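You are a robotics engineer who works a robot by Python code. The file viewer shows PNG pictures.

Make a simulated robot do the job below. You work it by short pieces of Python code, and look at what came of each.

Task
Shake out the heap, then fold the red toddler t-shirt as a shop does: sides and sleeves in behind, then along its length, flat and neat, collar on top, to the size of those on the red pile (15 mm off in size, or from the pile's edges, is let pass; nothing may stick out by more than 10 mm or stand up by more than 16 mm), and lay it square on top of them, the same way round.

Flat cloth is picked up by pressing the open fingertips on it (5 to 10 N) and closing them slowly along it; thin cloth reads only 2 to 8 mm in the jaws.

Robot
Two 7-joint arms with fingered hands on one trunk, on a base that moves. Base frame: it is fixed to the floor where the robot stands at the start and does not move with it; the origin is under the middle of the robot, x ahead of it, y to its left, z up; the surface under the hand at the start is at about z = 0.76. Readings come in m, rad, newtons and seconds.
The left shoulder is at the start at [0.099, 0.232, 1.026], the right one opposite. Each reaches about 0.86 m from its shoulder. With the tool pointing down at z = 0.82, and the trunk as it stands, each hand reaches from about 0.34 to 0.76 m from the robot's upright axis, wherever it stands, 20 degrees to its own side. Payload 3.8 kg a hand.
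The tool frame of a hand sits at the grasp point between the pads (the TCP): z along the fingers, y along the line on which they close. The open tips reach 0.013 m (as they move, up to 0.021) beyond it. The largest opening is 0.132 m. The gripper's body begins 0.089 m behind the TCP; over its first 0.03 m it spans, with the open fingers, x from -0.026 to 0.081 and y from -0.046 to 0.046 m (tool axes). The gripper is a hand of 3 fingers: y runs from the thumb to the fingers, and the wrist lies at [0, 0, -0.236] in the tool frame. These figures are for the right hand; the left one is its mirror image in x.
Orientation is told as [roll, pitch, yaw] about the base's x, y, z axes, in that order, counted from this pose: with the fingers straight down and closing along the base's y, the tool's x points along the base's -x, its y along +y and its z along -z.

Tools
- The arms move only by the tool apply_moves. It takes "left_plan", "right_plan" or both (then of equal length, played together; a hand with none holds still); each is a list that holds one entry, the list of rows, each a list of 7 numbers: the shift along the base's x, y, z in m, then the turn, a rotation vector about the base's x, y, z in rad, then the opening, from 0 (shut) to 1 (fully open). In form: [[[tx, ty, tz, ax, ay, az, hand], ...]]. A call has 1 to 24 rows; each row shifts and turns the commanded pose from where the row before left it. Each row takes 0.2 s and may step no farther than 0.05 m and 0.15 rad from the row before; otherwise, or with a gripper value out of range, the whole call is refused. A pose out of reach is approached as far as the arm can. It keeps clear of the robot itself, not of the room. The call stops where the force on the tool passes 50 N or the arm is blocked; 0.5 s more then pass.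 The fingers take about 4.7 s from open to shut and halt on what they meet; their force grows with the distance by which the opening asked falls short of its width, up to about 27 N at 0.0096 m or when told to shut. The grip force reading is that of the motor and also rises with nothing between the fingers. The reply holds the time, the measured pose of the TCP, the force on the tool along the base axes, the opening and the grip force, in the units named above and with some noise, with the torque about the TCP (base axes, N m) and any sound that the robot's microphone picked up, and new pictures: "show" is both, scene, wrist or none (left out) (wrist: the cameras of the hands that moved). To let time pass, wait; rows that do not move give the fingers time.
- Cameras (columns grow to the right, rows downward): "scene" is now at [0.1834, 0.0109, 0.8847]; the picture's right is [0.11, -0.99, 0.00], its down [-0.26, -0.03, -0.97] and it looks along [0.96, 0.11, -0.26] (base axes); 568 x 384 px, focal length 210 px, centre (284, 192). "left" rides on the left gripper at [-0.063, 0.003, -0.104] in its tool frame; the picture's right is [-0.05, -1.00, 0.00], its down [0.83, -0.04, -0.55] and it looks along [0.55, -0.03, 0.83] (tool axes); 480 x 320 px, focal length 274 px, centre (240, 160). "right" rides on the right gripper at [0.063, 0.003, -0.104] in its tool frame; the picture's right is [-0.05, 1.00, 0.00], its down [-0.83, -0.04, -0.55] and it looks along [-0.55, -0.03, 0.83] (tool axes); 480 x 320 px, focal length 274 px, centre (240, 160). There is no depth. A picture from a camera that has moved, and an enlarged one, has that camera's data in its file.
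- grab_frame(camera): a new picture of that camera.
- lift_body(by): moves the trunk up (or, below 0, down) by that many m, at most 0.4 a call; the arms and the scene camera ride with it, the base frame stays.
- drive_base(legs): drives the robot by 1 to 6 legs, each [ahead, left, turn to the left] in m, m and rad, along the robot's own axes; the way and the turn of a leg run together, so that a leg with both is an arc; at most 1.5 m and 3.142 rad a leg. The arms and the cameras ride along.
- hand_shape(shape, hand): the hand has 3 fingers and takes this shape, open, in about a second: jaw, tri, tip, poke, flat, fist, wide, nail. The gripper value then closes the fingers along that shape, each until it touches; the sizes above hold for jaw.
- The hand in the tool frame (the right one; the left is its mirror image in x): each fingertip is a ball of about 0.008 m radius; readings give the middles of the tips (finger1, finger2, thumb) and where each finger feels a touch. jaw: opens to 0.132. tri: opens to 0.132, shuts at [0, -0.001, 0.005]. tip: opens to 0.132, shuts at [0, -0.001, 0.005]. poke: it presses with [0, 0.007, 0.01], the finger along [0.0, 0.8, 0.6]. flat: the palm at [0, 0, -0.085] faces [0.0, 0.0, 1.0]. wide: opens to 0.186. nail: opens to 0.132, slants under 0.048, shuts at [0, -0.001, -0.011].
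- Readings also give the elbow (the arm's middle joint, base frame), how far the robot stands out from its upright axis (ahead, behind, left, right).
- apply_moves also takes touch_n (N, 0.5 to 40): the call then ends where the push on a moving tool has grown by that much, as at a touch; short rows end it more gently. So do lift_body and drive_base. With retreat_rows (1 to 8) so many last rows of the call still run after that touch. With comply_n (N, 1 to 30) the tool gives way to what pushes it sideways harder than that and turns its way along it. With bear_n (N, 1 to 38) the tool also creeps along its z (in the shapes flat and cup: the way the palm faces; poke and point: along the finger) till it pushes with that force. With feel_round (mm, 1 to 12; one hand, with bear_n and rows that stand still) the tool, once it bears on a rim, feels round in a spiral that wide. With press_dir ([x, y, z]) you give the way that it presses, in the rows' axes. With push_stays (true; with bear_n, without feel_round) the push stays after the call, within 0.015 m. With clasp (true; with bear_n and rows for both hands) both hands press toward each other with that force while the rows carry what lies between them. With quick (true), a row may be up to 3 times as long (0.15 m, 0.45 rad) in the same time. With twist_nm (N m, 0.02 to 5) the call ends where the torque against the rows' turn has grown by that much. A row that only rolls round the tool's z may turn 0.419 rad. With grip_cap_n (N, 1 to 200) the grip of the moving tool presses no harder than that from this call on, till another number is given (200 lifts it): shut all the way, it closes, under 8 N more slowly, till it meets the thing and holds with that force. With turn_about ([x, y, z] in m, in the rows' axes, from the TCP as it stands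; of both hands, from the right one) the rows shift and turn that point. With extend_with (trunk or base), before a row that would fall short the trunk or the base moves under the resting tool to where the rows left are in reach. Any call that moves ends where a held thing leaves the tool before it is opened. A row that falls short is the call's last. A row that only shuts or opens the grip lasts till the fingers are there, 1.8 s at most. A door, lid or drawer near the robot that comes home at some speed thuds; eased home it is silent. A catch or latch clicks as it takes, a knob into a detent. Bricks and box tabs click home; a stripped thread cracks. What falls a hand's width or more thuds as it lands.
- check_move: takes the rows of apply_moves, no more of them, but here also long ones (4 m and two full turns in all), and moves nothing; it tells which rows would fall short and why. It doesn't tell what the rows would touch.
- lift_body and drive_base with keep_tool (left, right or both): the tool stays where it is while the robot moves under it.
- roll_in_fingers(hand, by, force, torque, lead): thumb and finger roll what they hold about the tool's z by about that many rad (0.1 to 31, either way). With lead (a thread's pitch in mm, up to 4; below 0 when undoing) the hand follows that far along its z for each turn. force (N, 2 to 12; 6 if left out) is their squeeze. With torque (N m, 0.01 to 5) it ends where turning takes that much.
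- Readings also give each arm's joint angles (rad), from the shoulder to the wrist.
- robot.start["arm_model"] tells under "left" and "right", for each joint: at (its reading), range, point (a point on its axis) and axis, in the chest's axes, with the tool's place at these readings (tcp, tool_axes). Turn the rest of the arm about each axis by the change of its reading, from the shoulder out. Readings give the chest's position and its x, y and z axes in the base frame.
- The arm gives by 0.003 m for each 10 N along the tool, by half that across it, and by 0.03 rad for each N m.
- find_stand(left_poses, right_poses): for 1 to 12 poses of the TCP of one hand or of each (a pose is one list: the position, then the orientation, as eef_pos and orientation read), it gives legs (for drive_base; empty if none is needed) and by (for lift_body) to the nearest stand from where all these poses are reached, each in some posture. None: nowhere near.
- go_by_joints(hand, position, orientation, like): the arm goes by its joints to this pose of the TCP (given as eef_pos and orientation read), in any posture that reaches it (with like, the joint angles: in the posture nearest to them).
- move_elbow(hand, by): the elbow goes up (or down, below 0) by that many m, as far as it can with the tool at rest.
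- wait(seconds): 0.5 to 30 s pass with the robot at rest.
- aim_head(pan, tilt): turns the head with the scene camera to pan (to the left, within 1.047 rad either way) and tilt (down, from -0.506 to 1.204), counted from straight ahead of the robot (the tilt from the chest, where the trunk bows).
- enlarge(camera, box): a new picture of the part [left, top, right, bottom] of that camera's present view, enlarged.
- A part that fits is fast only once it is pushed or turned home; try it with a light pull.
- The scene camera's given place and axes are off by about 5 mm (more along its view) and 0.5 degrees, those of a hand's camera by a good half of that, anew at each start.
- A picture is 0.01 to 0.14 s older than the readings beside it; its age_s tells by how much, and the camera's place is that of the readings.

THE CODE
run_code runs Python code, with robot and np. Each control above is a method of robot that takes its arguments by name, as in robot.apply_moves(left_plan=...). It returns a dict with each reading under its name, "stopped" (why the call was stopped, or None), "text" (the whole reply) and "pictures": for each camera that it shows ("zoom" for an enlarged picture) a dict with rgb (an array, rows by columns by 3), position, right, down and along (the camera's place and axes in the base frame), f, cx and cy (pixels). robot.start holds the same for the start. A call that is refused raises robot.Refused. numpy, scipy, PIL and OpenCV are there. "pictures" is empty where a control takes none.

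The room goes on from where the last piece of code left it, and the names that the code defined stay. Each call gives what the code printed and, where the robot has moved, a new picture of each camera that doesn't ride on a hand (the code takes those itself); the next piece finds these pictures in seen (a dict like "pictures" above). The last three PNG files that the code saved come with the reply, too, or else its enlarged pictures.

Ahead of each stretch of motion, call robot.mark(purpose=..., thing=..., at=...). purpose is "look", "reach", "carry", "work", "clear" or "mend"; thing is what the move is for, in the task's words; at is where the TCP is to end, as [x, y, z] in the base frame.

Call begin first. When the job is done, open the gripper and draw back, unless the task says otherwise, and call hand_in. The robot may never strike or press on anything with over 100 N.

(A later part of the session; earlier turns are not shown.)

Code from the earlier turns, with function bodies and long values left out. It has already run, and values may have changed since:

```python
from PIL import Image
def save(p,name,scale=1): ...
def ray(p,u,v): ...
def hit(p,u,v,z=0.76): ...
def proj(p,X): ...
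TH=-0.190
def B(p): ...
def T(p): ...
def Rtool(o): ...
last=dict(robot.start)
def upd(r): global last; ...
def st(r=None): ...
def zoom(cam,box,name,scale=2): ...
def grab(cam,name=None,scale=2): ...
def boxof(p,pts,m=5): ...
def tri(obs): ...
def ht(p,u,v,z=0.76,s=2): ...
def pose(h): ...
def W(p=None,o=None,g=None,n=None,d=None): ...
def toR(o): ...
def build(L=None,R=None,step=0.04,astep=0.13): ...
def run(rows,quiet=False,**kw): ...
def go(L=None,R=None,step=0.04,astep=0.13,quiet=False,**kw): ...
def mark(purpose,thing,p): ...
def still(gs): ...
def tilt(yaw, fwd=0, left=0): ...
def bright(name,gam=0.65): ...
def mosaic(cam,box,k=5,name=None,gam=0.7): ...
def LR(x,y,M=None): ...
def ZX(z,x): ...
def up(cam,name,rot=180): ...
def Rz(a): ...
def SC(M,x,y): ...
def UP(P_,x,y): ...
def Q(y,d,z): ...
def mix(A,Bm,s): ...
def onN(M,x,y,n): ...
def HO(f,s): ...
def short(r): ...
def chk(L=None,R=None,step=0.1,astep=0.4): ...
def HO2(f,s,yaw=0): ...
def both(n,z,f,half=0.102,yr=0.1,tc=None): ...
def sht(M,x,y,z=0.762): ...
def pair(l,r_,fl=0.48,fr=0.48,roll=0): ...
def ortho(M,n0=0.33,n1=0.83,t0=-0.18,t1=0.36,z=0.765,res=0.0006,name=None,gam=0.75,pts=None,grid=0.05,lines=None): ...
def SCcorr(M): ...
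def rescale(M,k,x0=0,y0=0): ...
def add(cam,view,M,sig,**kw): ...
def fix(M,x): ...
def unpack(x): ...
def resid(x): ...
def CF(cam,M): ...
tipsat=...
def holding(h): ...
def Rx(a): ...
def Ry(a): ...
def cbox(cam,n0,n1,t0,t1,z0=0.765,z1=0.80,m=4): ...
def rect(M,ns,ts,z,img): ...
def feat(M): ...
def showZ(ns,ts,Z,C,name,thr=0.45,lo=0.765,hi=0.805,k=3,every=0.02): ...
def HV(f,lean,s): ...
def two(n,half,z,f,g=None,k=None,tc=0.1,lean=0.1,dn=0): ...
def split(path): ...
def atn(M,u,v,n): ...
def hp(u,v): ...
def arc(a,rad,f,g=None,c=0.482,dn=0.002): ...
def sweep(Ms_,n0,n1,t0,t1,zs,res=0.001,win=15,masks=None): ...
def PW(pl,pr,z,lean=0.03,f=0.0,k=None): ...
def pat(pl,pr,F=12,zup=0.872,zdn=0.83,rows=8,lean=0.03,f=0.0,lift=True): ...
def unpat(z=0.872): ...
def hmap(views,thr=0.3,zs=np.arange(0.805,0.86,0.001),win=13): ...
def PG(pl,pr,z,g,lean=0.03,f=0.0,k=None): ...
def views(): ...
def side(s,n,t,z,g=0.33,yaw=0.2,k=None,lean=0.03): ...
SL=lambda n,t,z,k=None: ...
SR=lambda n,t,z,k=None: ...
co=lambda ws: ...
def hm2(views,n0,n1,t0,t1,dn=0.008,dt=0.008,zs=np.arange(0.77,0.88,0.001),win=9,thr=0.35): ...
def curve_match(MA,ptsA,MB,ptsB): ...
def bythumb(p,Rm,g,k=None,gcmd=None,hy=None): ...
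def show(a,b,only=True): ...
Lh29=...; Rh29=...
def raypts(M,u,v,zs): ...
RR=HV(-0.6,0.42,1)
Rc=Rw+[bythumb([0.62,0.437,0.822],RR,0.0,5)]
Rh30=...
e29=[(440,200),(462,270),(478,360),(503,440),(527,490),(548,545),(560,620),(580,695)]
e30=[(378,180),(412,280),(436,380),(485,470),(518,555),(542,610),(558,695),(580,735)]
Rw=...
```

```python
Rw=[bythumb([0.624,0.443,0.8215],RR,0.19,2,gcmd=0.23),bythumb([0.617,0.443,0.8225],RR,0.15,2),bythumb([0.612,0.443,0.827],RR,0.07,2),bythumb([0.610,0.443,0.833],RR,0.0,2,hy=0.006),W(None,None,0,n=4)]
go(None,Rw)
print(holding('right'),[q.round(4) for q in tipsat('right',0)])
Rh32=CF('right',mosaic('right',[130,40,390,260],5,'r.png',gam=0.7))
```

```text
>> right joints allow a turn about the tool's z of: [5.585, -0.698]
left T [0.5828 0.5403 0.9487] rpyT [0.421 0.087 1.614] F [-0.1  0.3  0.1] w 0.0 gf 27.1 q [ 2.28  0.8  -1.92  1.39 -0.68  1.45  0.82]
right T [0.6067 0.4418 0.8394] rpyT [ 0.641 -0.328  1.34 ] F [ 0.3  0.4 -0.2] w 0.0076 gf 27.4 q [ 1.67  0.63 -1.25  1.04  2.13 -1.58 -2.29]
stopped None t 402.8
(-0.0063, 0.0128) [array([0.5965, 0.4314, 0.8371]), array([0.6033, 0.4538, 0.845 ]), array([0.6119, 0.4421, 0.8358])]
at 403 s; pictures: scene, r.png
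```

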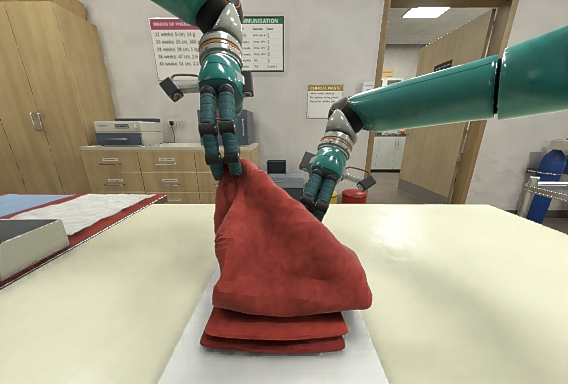

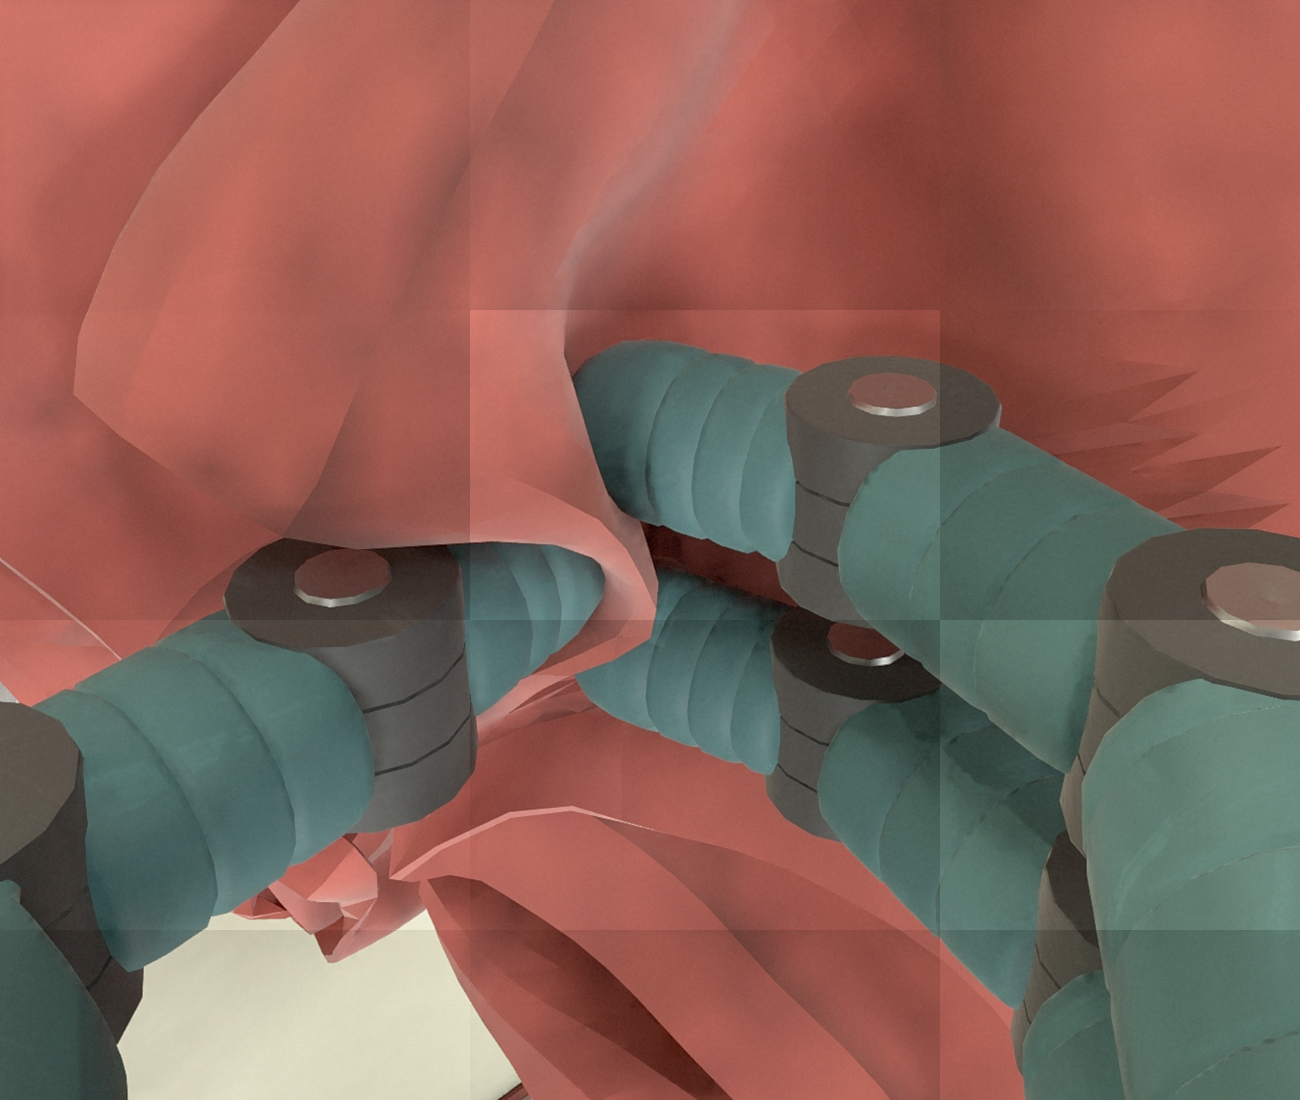

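```python
Lw=[W([0.578,0.548,0.95],HV(-0.42,0.1,-1),0),W([0.555,0.553,0.965],HV(-0.35,0.1,-1),0)]
Rw=[W([0.595,0.418,0.885],HV(-0.55,0.3,1),0),W([0.555,0.405,0.965],HV(-0.35,0.1,1),0)]
if chk(co(Lw),co(Rw)):
    mark('mend','red toddler t-shirt: lift it off the pile to refold it',[0.555,0.405,0.965])
    go(Lw,Rw,step=0.012,astep=0.06)
    print(holding('left'),holding('right'))
    Ms33=CF('scene',mosaic('scene',[170,120,400,365],4,'s.png',gam=0.75))
    up('left','l.png',0);up('right','r.png',0)
```

```text
['every row is in reach']
  >> left joints allow a turn about the tool's z of: [4.189, -2.443] | right joints allow a turn about the tool's z of: [5.411, -1.047]
left T [0.5544 0.5542 0.9651] rpyT [0.358 0.094 1.604] F [-0.1  0.1  0.3] w 0.0 gf 27.1 q [ 2.36  0.93 -1.92  1.61 -0.73  1.37  0.9 ]
right T [0.5552 0.405  0.9651] rpyT [ 0.345 -0.087  1.532] F [ 0.6  0.3 -0.6] w 0.0076 gf 27.0 q [ 1.95  0.86 -1.28  1.58  2.06 -1.66 -1.93]
stopped None t 405.8
(-0.0044, 0.0092) (-0.0063, 0.0123)
at 406 s; pictures: scene, s.png, l.png, r.png
```

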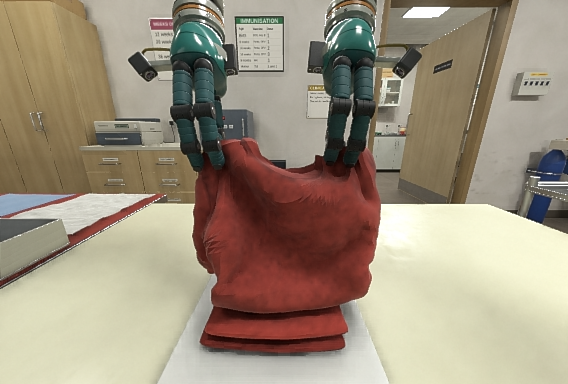

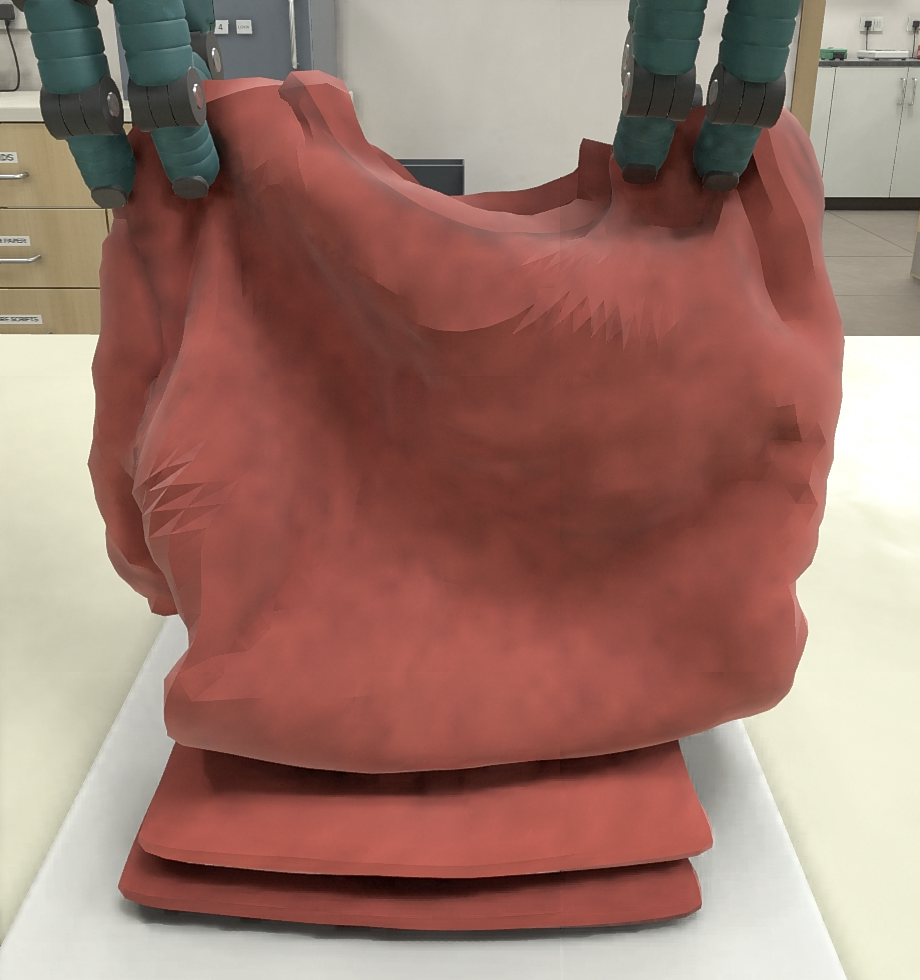

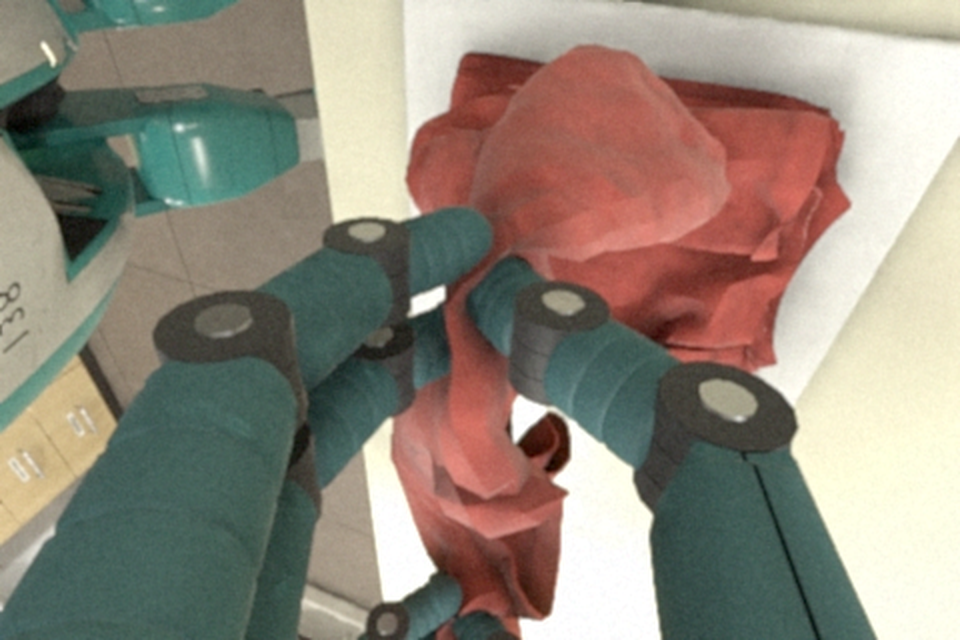

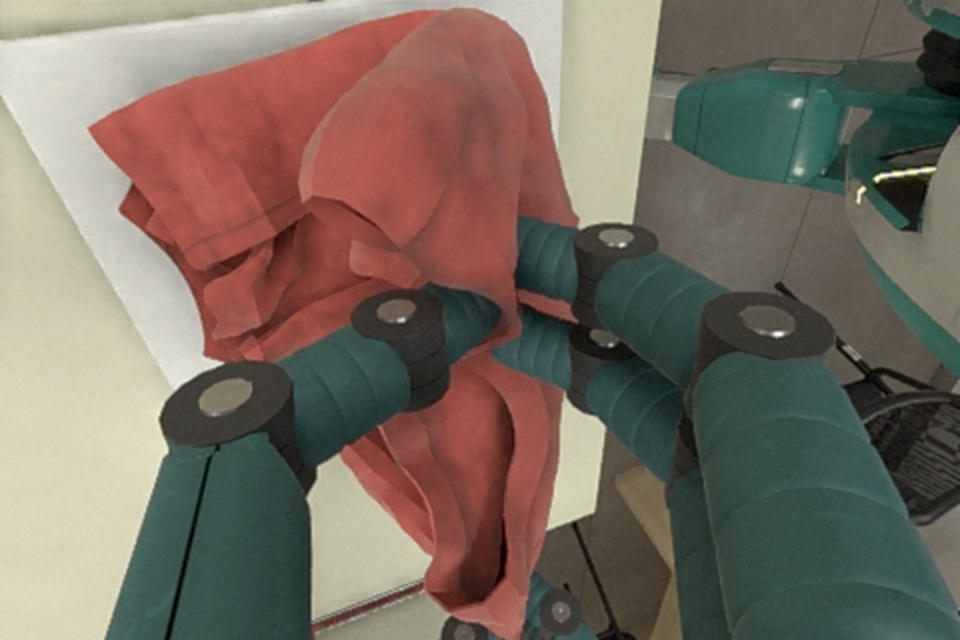

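```python
path=[two(0.535,0.077,1.02,-0.15,0,tc=0.479),two(0.565,0.080,1.10,0.1,0,tc=0.479),two(0.615,0.081,1.17,0.35,0,tc=0.478,lean=0.13),two(0.635,0.082,1.22,0.5,0,tc=0.478,lean=0.15)]
Lw,Rw=split(path)
if chk(co(Lw),co(Rw)):
    mark('mend','red toddler t-shirt: lift it off the pile to refold it',[0.635,0.396,1.22])
    go(Lw,Rw,step=0.02,astep=0.08)
    print(holding('left'),holding('right'))
    Ms34=CF('scene',mosaic('scene',[170,0,400,365],3,'s.png',gam=0.75))
    up('left','l.png',0);up('right','r.png',0)
    print(last['head pan, tilt'])
```

```text
['every row is in reach']
  >> left joints allow a turn about the tool's z of: [4.014, -1.92] | right joints allow a turn about the tool's z of: [5.061, -1.047]
left T [0.6356 0.5599 1.2204] rpyT [-0.513  0.129  1.494] F [-0.1  0.1  0.4] w 0.0 gf 27.1 q [ 2.66  1.15 -1.56  1.68 -1.24  1.42  1.08]
right T [0.6347 0.3957 1.22  ] rpyT [-0.506 -0.126  1.649] F [ 0.2  0.5 -0.8] w 0.0073 gf 27.0 q [ 2.37  1.02 -1.12  1.65  1.69 -1.67 -1.96]
stopped None t 409.9
(-0.0044, 0.0092) (-0.0063, 0.0123)
[-0.002, 0.298]
at 412 s; pictures: scene, s.png, l.png, r.png
```

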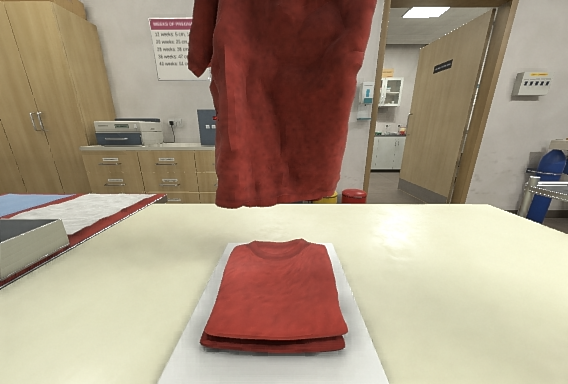

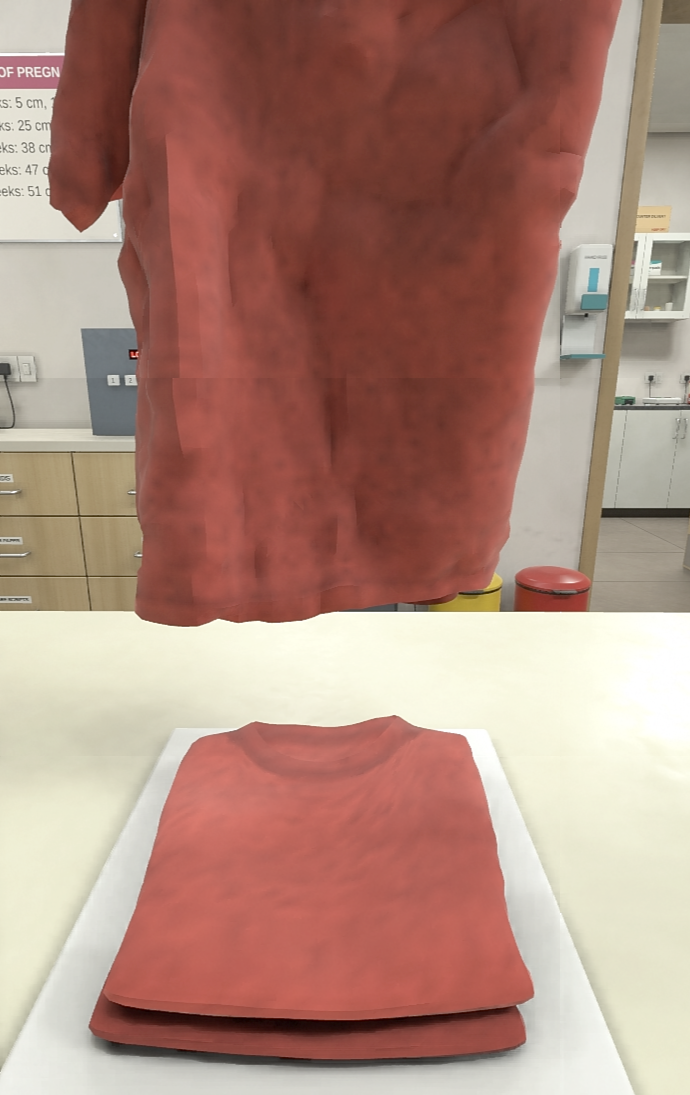

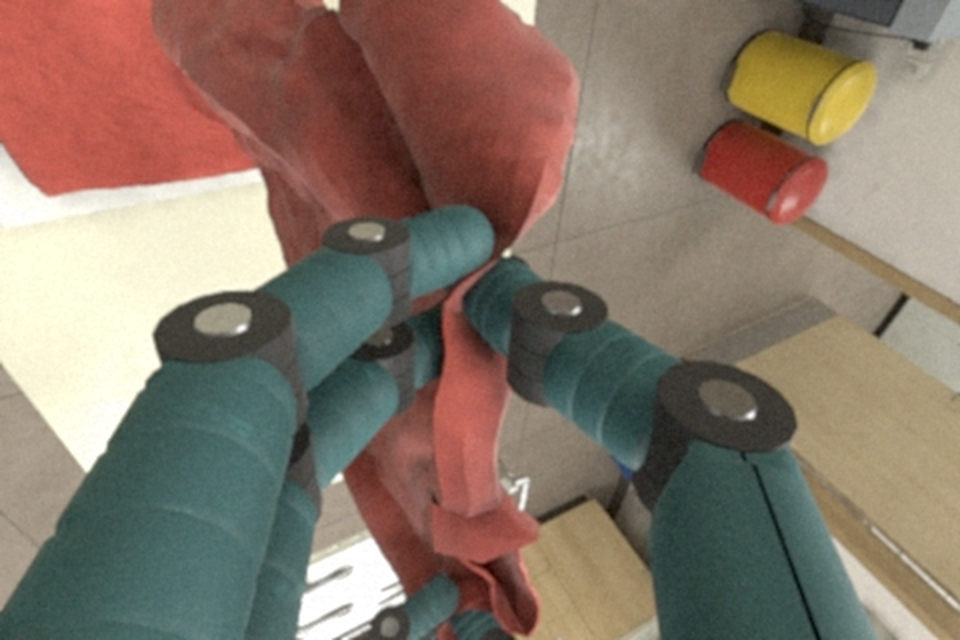

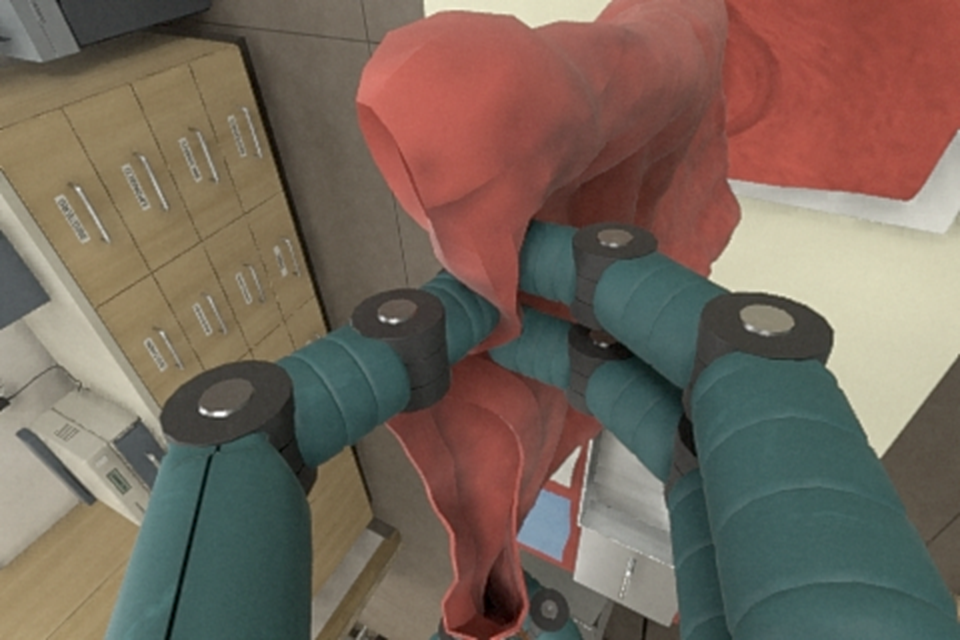

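```python
Mpile=CF('scene',mosaic('scene',[185,230,365,365],6,'p.png',gam=0.8))
print('hem bottom',atn(Ms34,180,625,0.62),atn(Ms34,480,590,0.62))
x,y,hd=last['robot x, y, heading'];print(T([x,y,0]),hd,TH)
tgt=B([0.100,0.105,0]);d=tgt[:2]-np.array([x,y]);hm=(hd+TH)/2
leg=[float(d[0]*np.cos(hm)+d[1]*np.sin(hm)),float(-d[0]*np.sin(hm)+d[1]*np.cos(hm)),float(TH-hd)]
print(leg)
mark('mend','red toddler t-shirt: carry it to the free counter',[0.624,0.036,1.22])
r=upd(robot.drive_base(legs=[leg]));st()
x,y,hd=last['robot x, y, heading'];print(T([x,y,0]),hd)
print(holding('left'),holding('right'))
Ms35=CF('scene',mosaic('scene',[170,0,400,260],4,'s.png',gam=0.75))
ortho(Mpile,0.42,0.72,0.35,0.61,z=0.803,res=0.0004,name='o1.png',grid=0.02);None
```

```text
hem bottom [0.62   0.5548 0.8784] [0.62   0.3971 0.898 ]
[0.1111 0.4644 0.    ] -0.182 -0.19
[-0.012523585638422444, -0.35939025414013037, -0.008000000000000007]
left T [0.625  0.2009 1.2201] rpyT [-0.513  0.131  1.491] F [-0.  -0.3  0.3] w 0.0 gf 27.5 q [ 2.66  1.15 -1.56  1.69 -1.24  1.42  1.08]
right T [0.6242 0.0369 1.2196] rpyT [-0.506 -0.126  1.644] F [ 0.7  0.6 -0.4] w 0.0073 gf 27.1 q [ 2.37  1.02 -1.12  1.65  1.69 -1.67 -1.96]
stopped None t 415.7
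[0.0984 0.1049 0.    ] -0.189
(-0.0044, 0.0092) (-0.0063, 0.0123)
at 418 s; pictures: scene, p.png, s.png, o1.png
```

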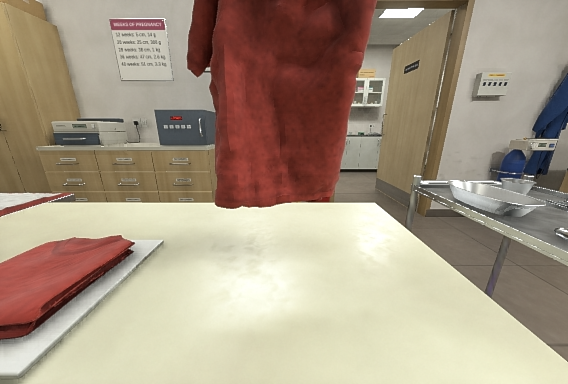

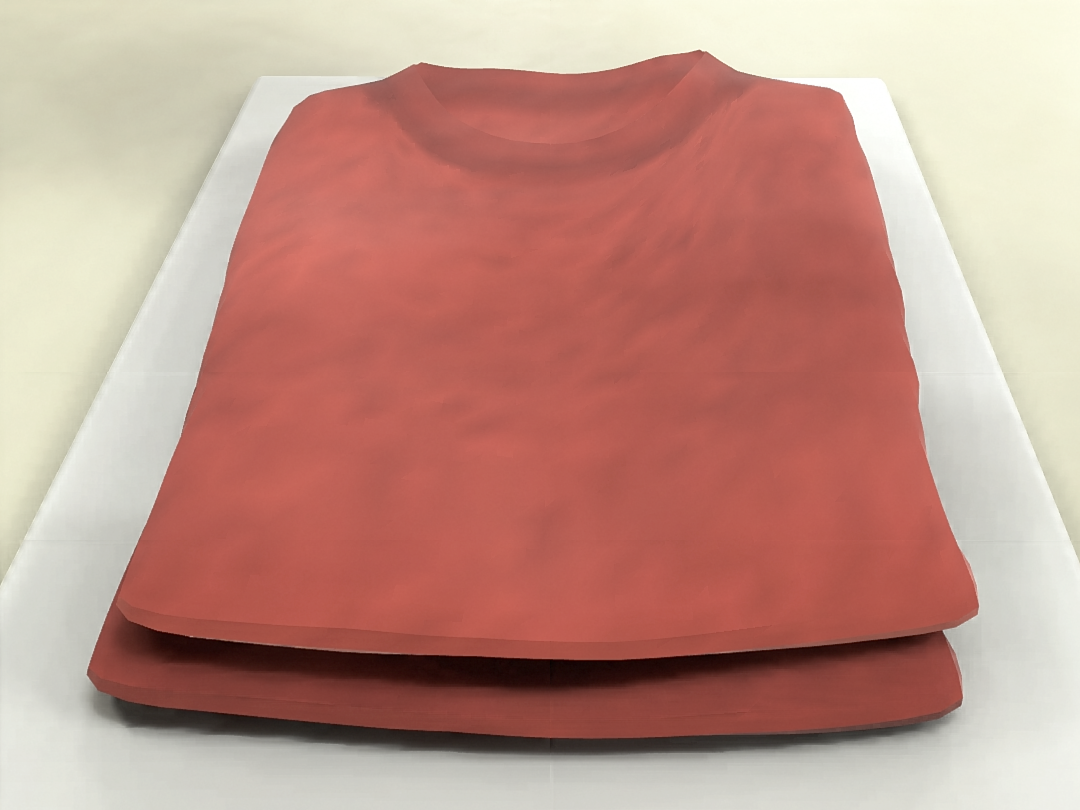

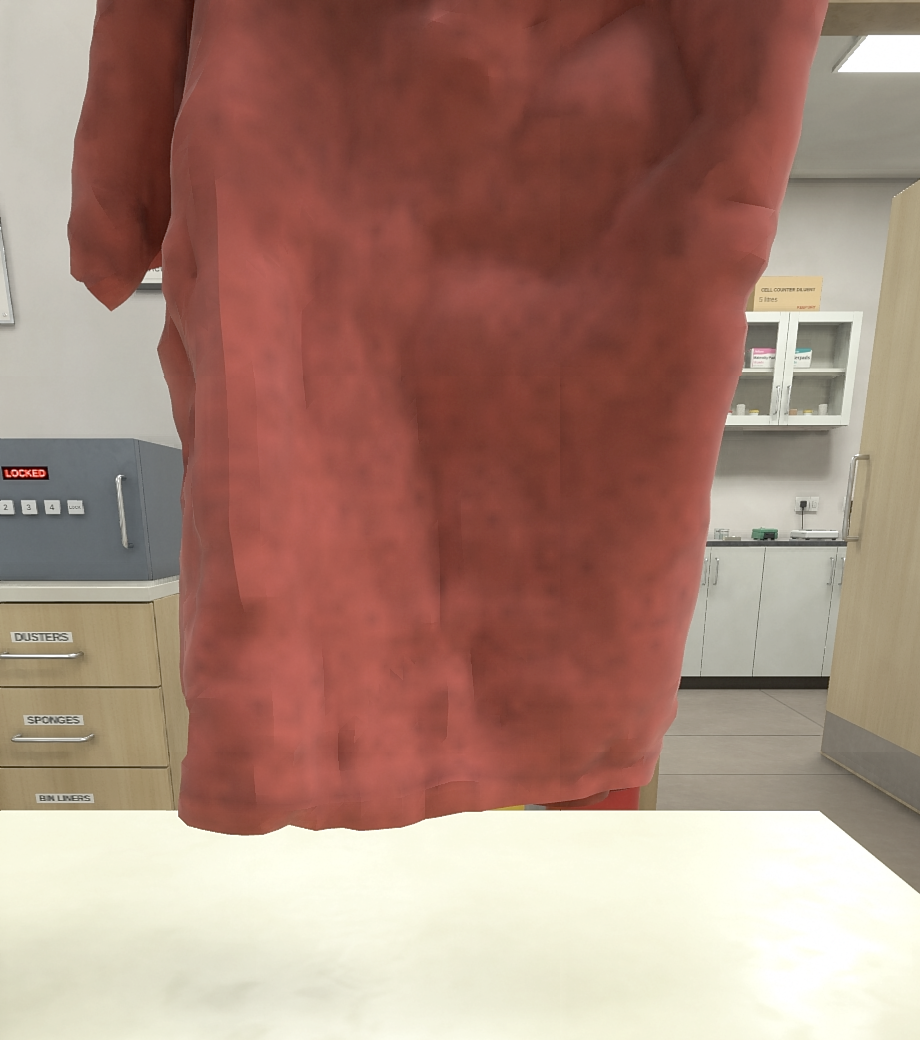

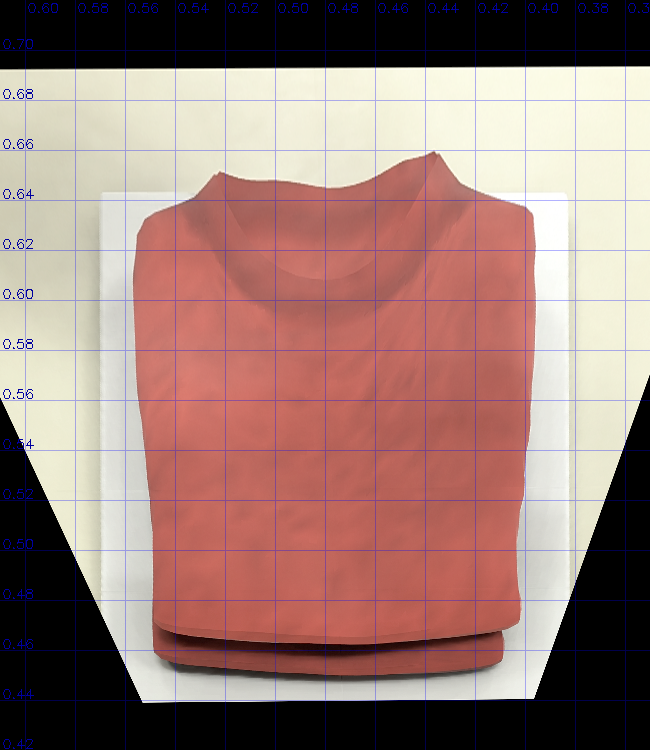

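```python
TC=0.11
def both2(n,z,f,half=0.082,dz=0.0,dn=0.0,tc=None,g=0,k=None,lean=0.15):
    tc=TC if tc is None else tc
    return W([n+dn,tc+half,z+dz],HV(f,lean,-1),g,n=k),W([n-dn,tc-half,z-dz],HV(f,lean,1),g,n=k)
p1=[both2(0.76,1.17,0.6,dz=0.004),both2(0.825,1.125,0.65,dz=0.006)]
p2=[both2(0.822,1.095,0.65,dz=0.006),both2(0.76,1.048,0.62,dz=0.006),both2(0.67,0.968,0.58,dz=0.005,dn=-0.002),both2(0.58,0.885,0.52,dz=0.004,dn=-0.003)]
Lw,Rw=split(p1+p2+[both2(0.43,0.792,0.42)])
if chk(co(Lw),co(Rw)):
    mark('mend','red toddler t-shirt: lay it out face down',[0.58,TC-0.082,0.885])
    Lw,Rw=split(p1);go(Lw,Rw,step=0.02,quiet=True)
    Msa=CF('scene',mosaic('scene',[200,50,380,240],4,'s0.png',gam=0.7))
    Lw,Rw=split(p2);go(Lw,Rw,step=0.022)
    print(holding('left'),holding('right'))
    Ms36=CF('scene',mosaic('scene',[170,130,400,290],5,'s.png',gam=0.7))
    a=up('left','l.png',0);b=up('right','r.png',0)
```

```text
['left hand would fall short: row 11 (row 11: joint 4, 7 at its end (1 is at the shoulder); short by 0.04 m and 0.017 rad; the last pose is in reach wit', 'right hand would fall short: row 11 (row 11: joint 4, 6 at its end (1 is at the shoulder); short by 0.029 m and 0.017 rad; the last pose is in reach w']
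at 418 s; pictures: scene
```

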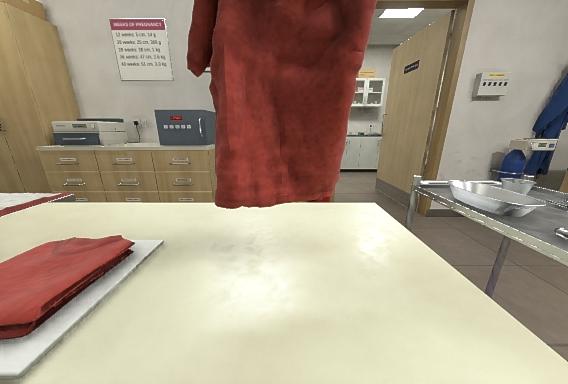

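```python
for nE,fE,le in [(0.43,0.42,0.1),(0.43,0.3,0.1),(0.44,0.35,0.05),(0.45,0.42,0.1),(0.47,0.42,0.15)]:
    Lw,Rw=split(p1+p2+[both2(0.5,0.83,0.47,lean=le),both2(nE,0.792,fE,lean=le)])
    rows=build(co(Lw),co(Rw),0.1,0.4)
    r=robot.check_move(left_plan=[rows['left']],right_plan=[rows['right']])
    print(nE,fE,le,len(rows['left']),r['text'][:900]);print()
print(last['trunk travel left (down, up)'],last['chest position'],last['left_elbow'],last['right_elbow'])
```

```text
0.43 0.42 0.1 11 left hand would fall short: row 11 (row 11: joint 4, 7 at its end (1 is at the shoulder); short by 0.021 m and 0.017 rad; the last pose is in reach with the trunk moved by 0.05 m; with extend_with the robot looks for a place from which the rows are in reach)
left fingertips at the last pose, as now bent (base frame): [[0.459, 0.118, 0.782], [0.454, 0.095, 0.786], [0.464, 0.105, 0.789]]
right fingertips at the last pose, as now bent (base frame): [[0.421, -0.065, 0.786], [0.425, -0.041, 0.788], [0.433, -0.055, 0.793]]

0.43 0.3 0.1 11 every row is in reach
left fingertips at the last pose, as now bent (base frame): [[0.458, 0.118, 0.783], [0.453, 0.095, 0.786], [0.464, 0.105, 0.789]]
right fingertips at the last pose, as now bent (base frame): [[0.421, -0.065, 0.786], [0.425, -0.041, 0.788], [0.433, -0.055, 0.793]]

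0.44 0.35 0.05 11 every row is in reach
left fingertips at the last pose, as now bent (base frame): [[0.468, 0.117, 0.783], [0.464, 0.093, 0.785], [0.474, 0.104, 0.789]]
right fingertips at the last pose, as now bent (base frame): [[0.431, -0.067, 0.787], [0.435, -0.043, 0.788], [0.443, -0.057, 0.793]]

0.45 0.42 0.1 11 every row is in reach
left fingertips at the last pose, as now bent (base frame): [[0.479, 0.114, 0.782], [0.474, 0.091, 0.786], [0.484, 0.101, 0.789]]
right fingertips at the last pose, as now bent (base frame): [[0.441, -0.069, 0.786], [0.445, -0.045, 0.788], [0.453, -0.059, 0.793]]

0.47 0.42 0.15 11 every row is in reach
left fingertips at the last pose, as now bent (base frame): [[0.498, 0.11, 0.782], [0.493, 0.087, 0.786], [0.504, 0.097, 0.789]]
right fingertips at the last pose, as now bent (base frame): [[0.461, -0.072, 0.785], [0.464, -0.049, 0.788], [0.472, -0.063, 0.793]]

[-0.413, 0.068] [0.1461, 0.079, 1.1154] [0.4549, 0.408, 1.3431] [0.3679, -0.3289, 1.2963]
at 418 s; pictures: scene
```

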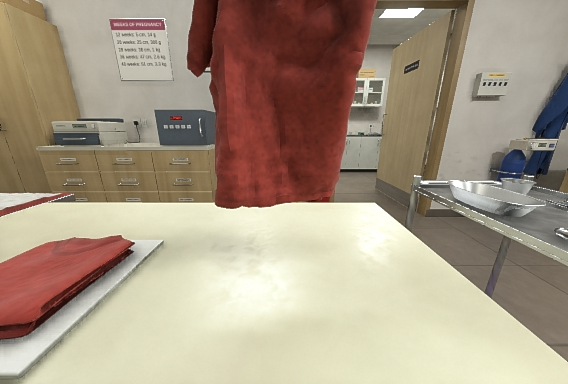

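```python
mark('mend','red toddler t-shirt: lay it out face down',[0.58,TC-0.082,0.885])
Lw,Rw=split(p1);go(Lw,Rw,step=0.02,quiet=True)
Msa=CF('scene',mosaic('scene',[200,50,380,240],4,'s0.png',gam=0.7))
Lw,Rw=split(p2);go(Lw,Rw,step=0.022)
print(holding('left'),holding('right'))
Ms36=CF('scene',mosaic('scene',[170,130,400,290],5,'s.png',gam=0.7))
a=up('left','l.png',0);b=up('right','r.png',0)
Image.fromarray(np.hstack([np.array(Image.open('l.png')),np.array(Image.open('r.png'))])).save('lr.png')
Image.open('s0.png').save('s00.png');Image.open('s.png').save('s1.png')
```

```text
>> left joints allow a turn about the tool's z of: [3.665, -2.269] | right joints allow a turn about the tool's z of: [5.411, -0.698]
  >> left joints allow a turn about the tool's z of: [5.411, -1.222] | right joints allow a turn about the tool's z of: [5.061, -2.443]
left T [0.5762 0.192  0.8894] rpyT [-0.525  0.134  1.503] F [-0.  -0.3  0.3] w 0.0 gf 27.0 q [ 2.17  1.07 -1.85  2.3  -2.15  1.04  1.88]
right T [0.5834 0.0283 0.8806] rpyT [-0.518 -0.129  1.644] F [ 0.6  0.6 -0.3] w 0.0073 gf 26.3 q [ 1.78  1.04 -1.41  2.25  0.97 -1.3  -1.45]
stopped None t 427.2
(-0.0044, 0.0092) (-0.0063, 0.0123)
at 428 s; pictures: scene, lr.png, s00.png, s1.png
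```

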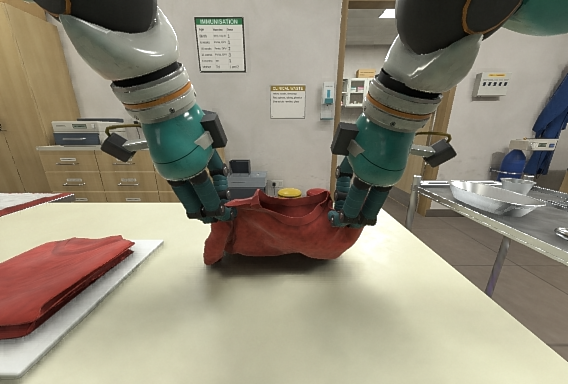

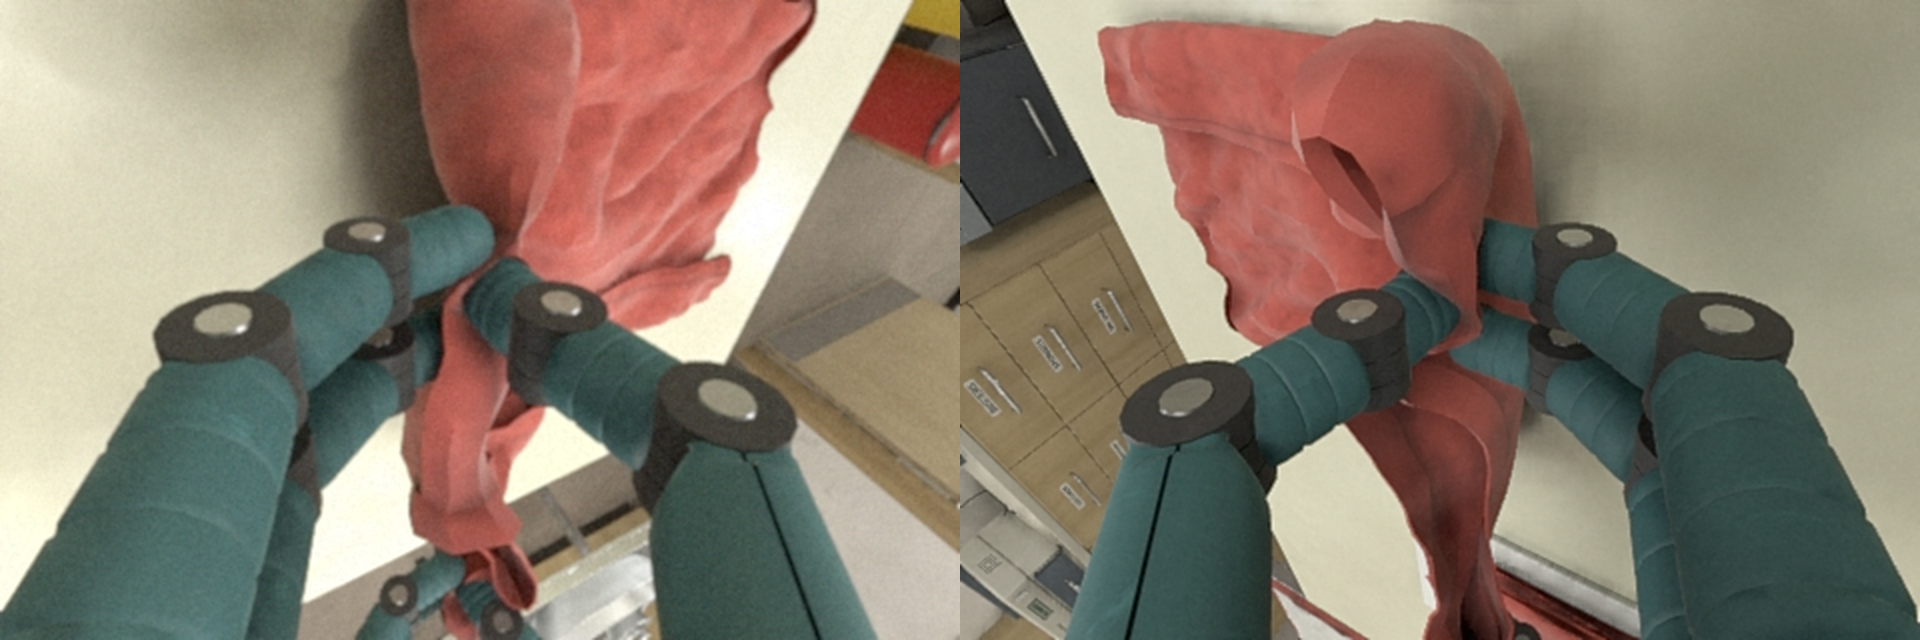

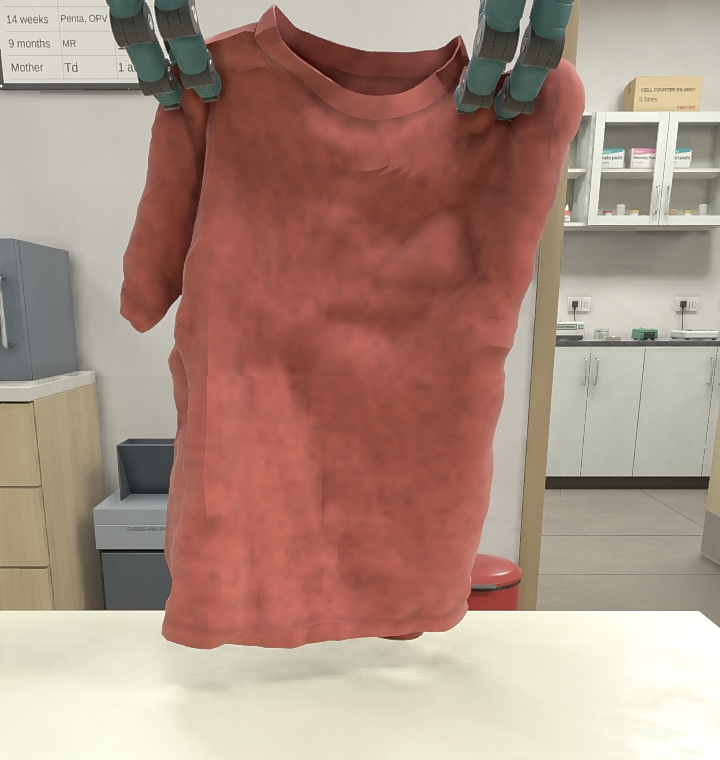

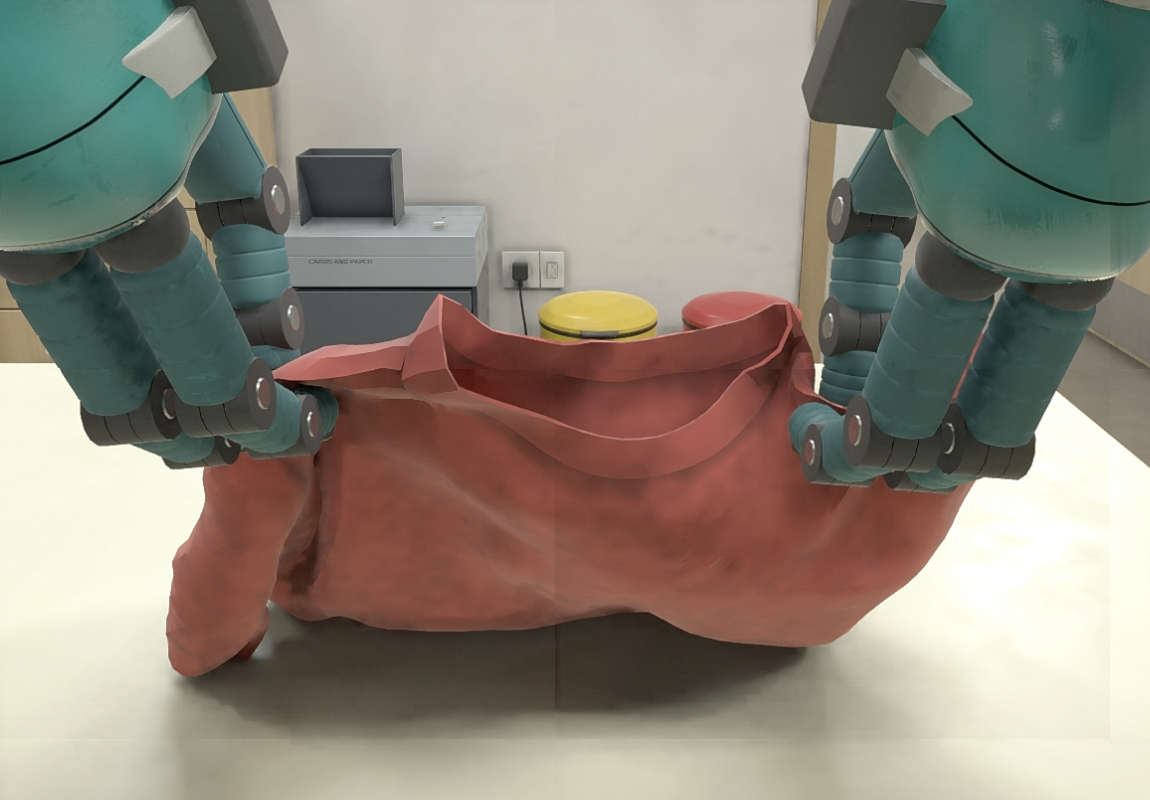

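```python
La=CF('left',mosaic('left',[150,0,480,200],3,'l.png',gam=0.8));Ra=CF('right',mosaic('right',[30,0,330,200],4,'r.png',gam=0.8))
a=ortho(La,0.55,0.90,-0.05,0.33,z=0.775,grid=0.02,res=0.0005);b=ortho(Ra,0.55,0.90,-0.05,0.33,z=0.775,grid=0.02,res=0.0005)
Image.fromarray(np.hstack([a,b])).save('o1.png')
print('sleeve tip',T(hit(Ms36,190,675,0.768)),T(hit(Ms36,255,655,0.768)),'body',T(hit(Ms36,290,610,0.77)),T(hit(Ms36,820,645,0.77)))
```

```text
sleeve tip [0.6164 0.2447 0.768 ] [0.6282 0.225  0.768 ] body [0.6544 0.2188 0.77  ] [0.6318 0.0176 0.77  ]
at 428 s; pictures: l.png, r.png, o1.png
```

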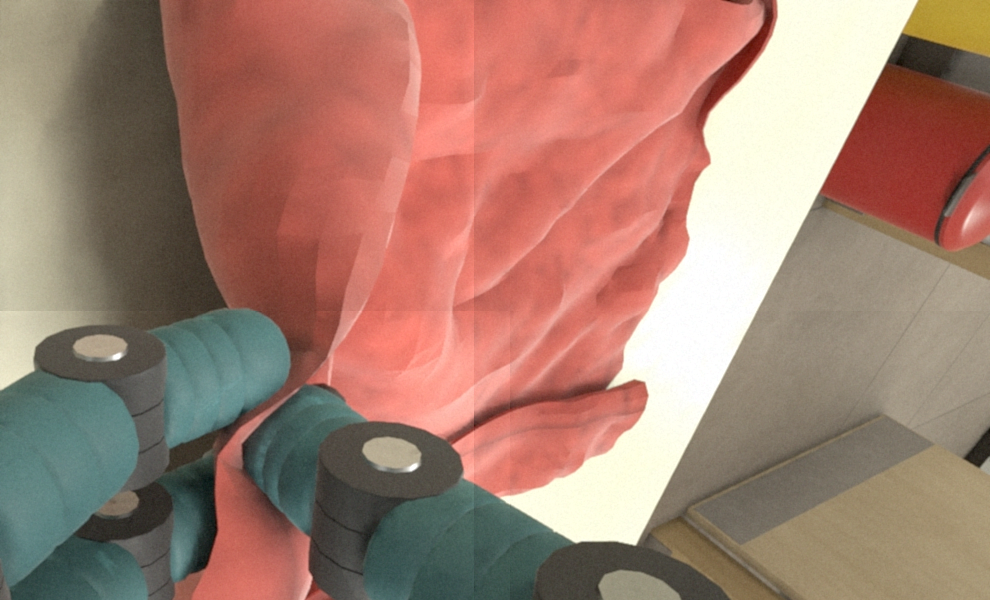

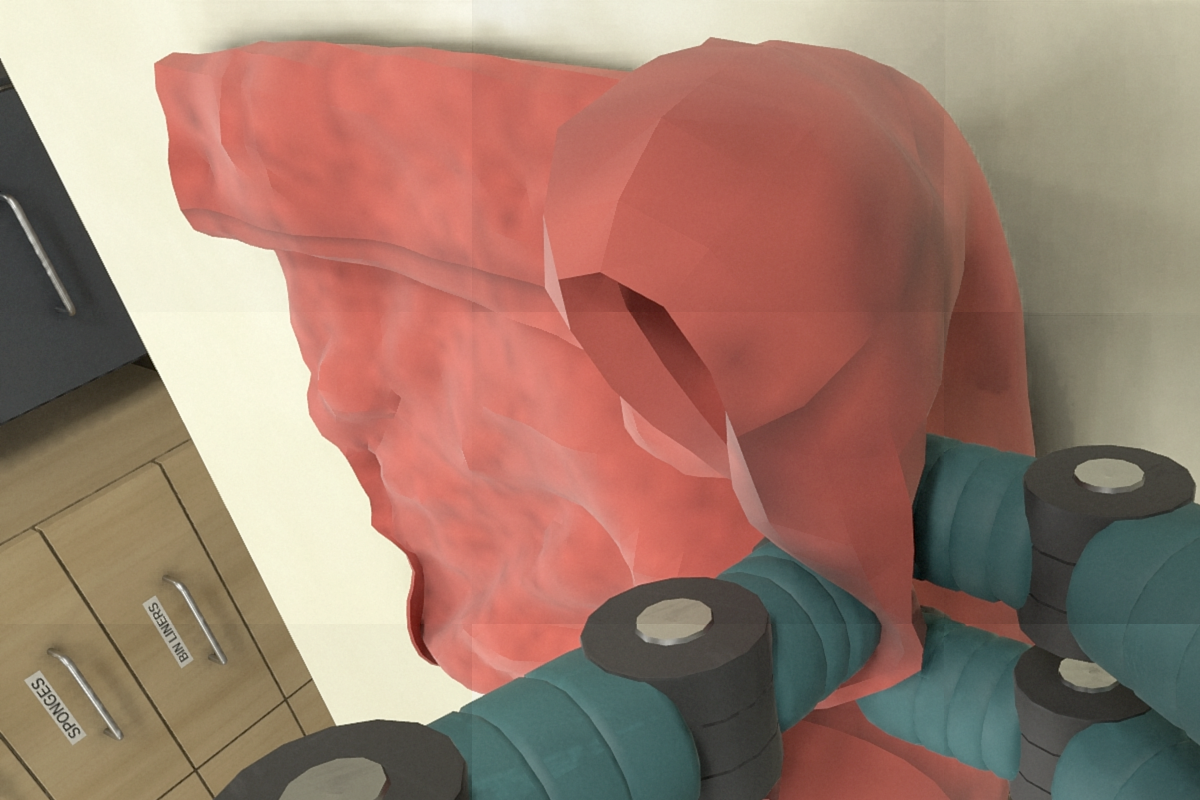

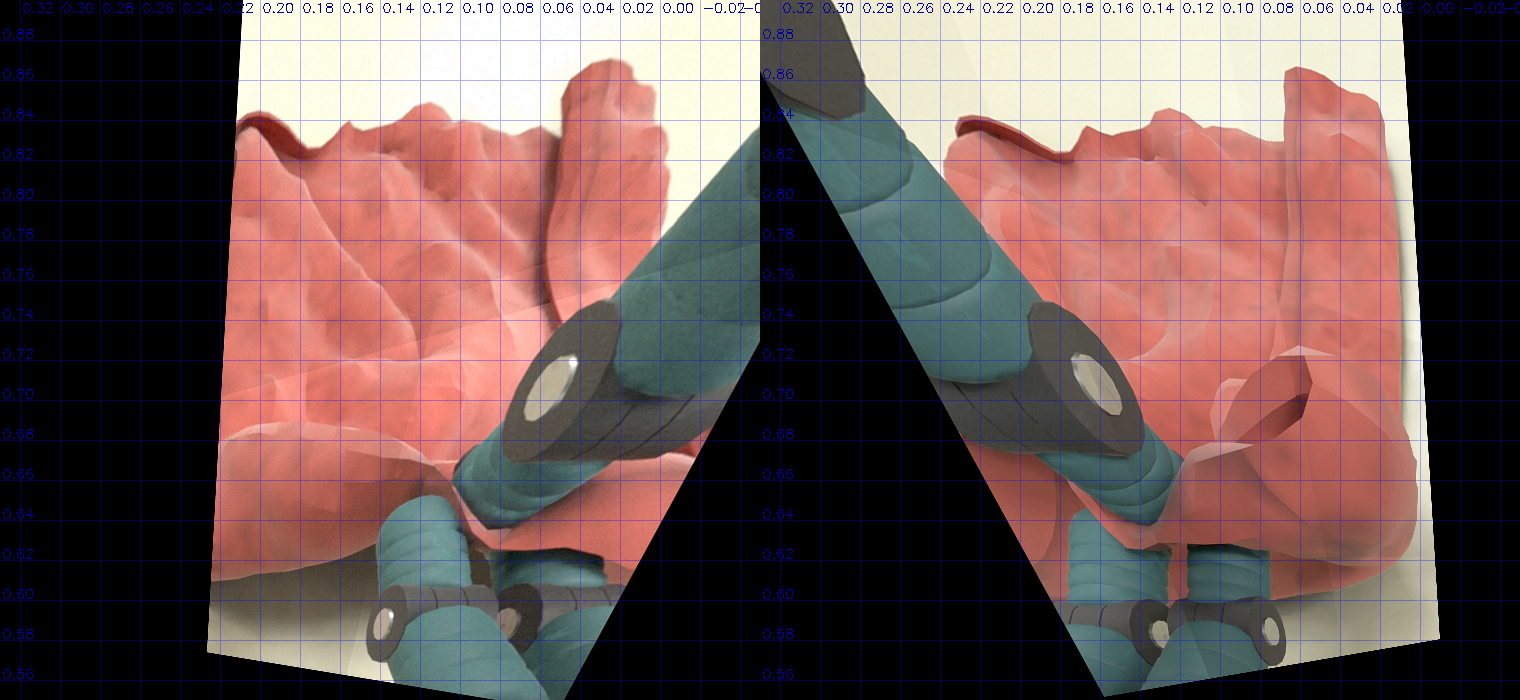

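```python
p3=[both2(0.555,0.893,0.5,dz=0.007,dn=-0.003,tc=0.135,lean=0.13),both2(0.532,0.888,0.48,dz=0.007,dn=-0.003,tc=0.168,lean=0.12),both2(0.508,0.855,0.45,dz=0.004,dn=-0.004,tc=0.160,lean=0.11),both2(0.478,0.826,0.42,dz=0.002,dn=-0.005,tc=0.140,lean=0.1)]
Lw,Rw=split(p3+[both2(0.445,0.792,0.36,tc=0.127,dn=-0.006,lean=0.08)])
if chk(co(Lw),co(Rw)):
    mark('mend','red toddler t-shirt: lay it out face down',[0.445,0.045,0.792])
    Lw,Rw=split(p3);go(Lw,Rw,step=0.014)
    print(holding('left'),holding('right'))
    Ms37=CF('scene',mosaic('scene',[110,170,420,350],4,'s.png',gam=0.7))
    La=CF('left',up('left','l.png',0));Ra=CF('right',up('right','r.png',0))
```

```text
['left hand would fall short: row 4, 5 (row 4: joint 3, 4 at its end (1 is at the shoulder); short by 0.028 m and 0.017 rad; another posture of the arm ']
at 428 s; pictures: scene
```

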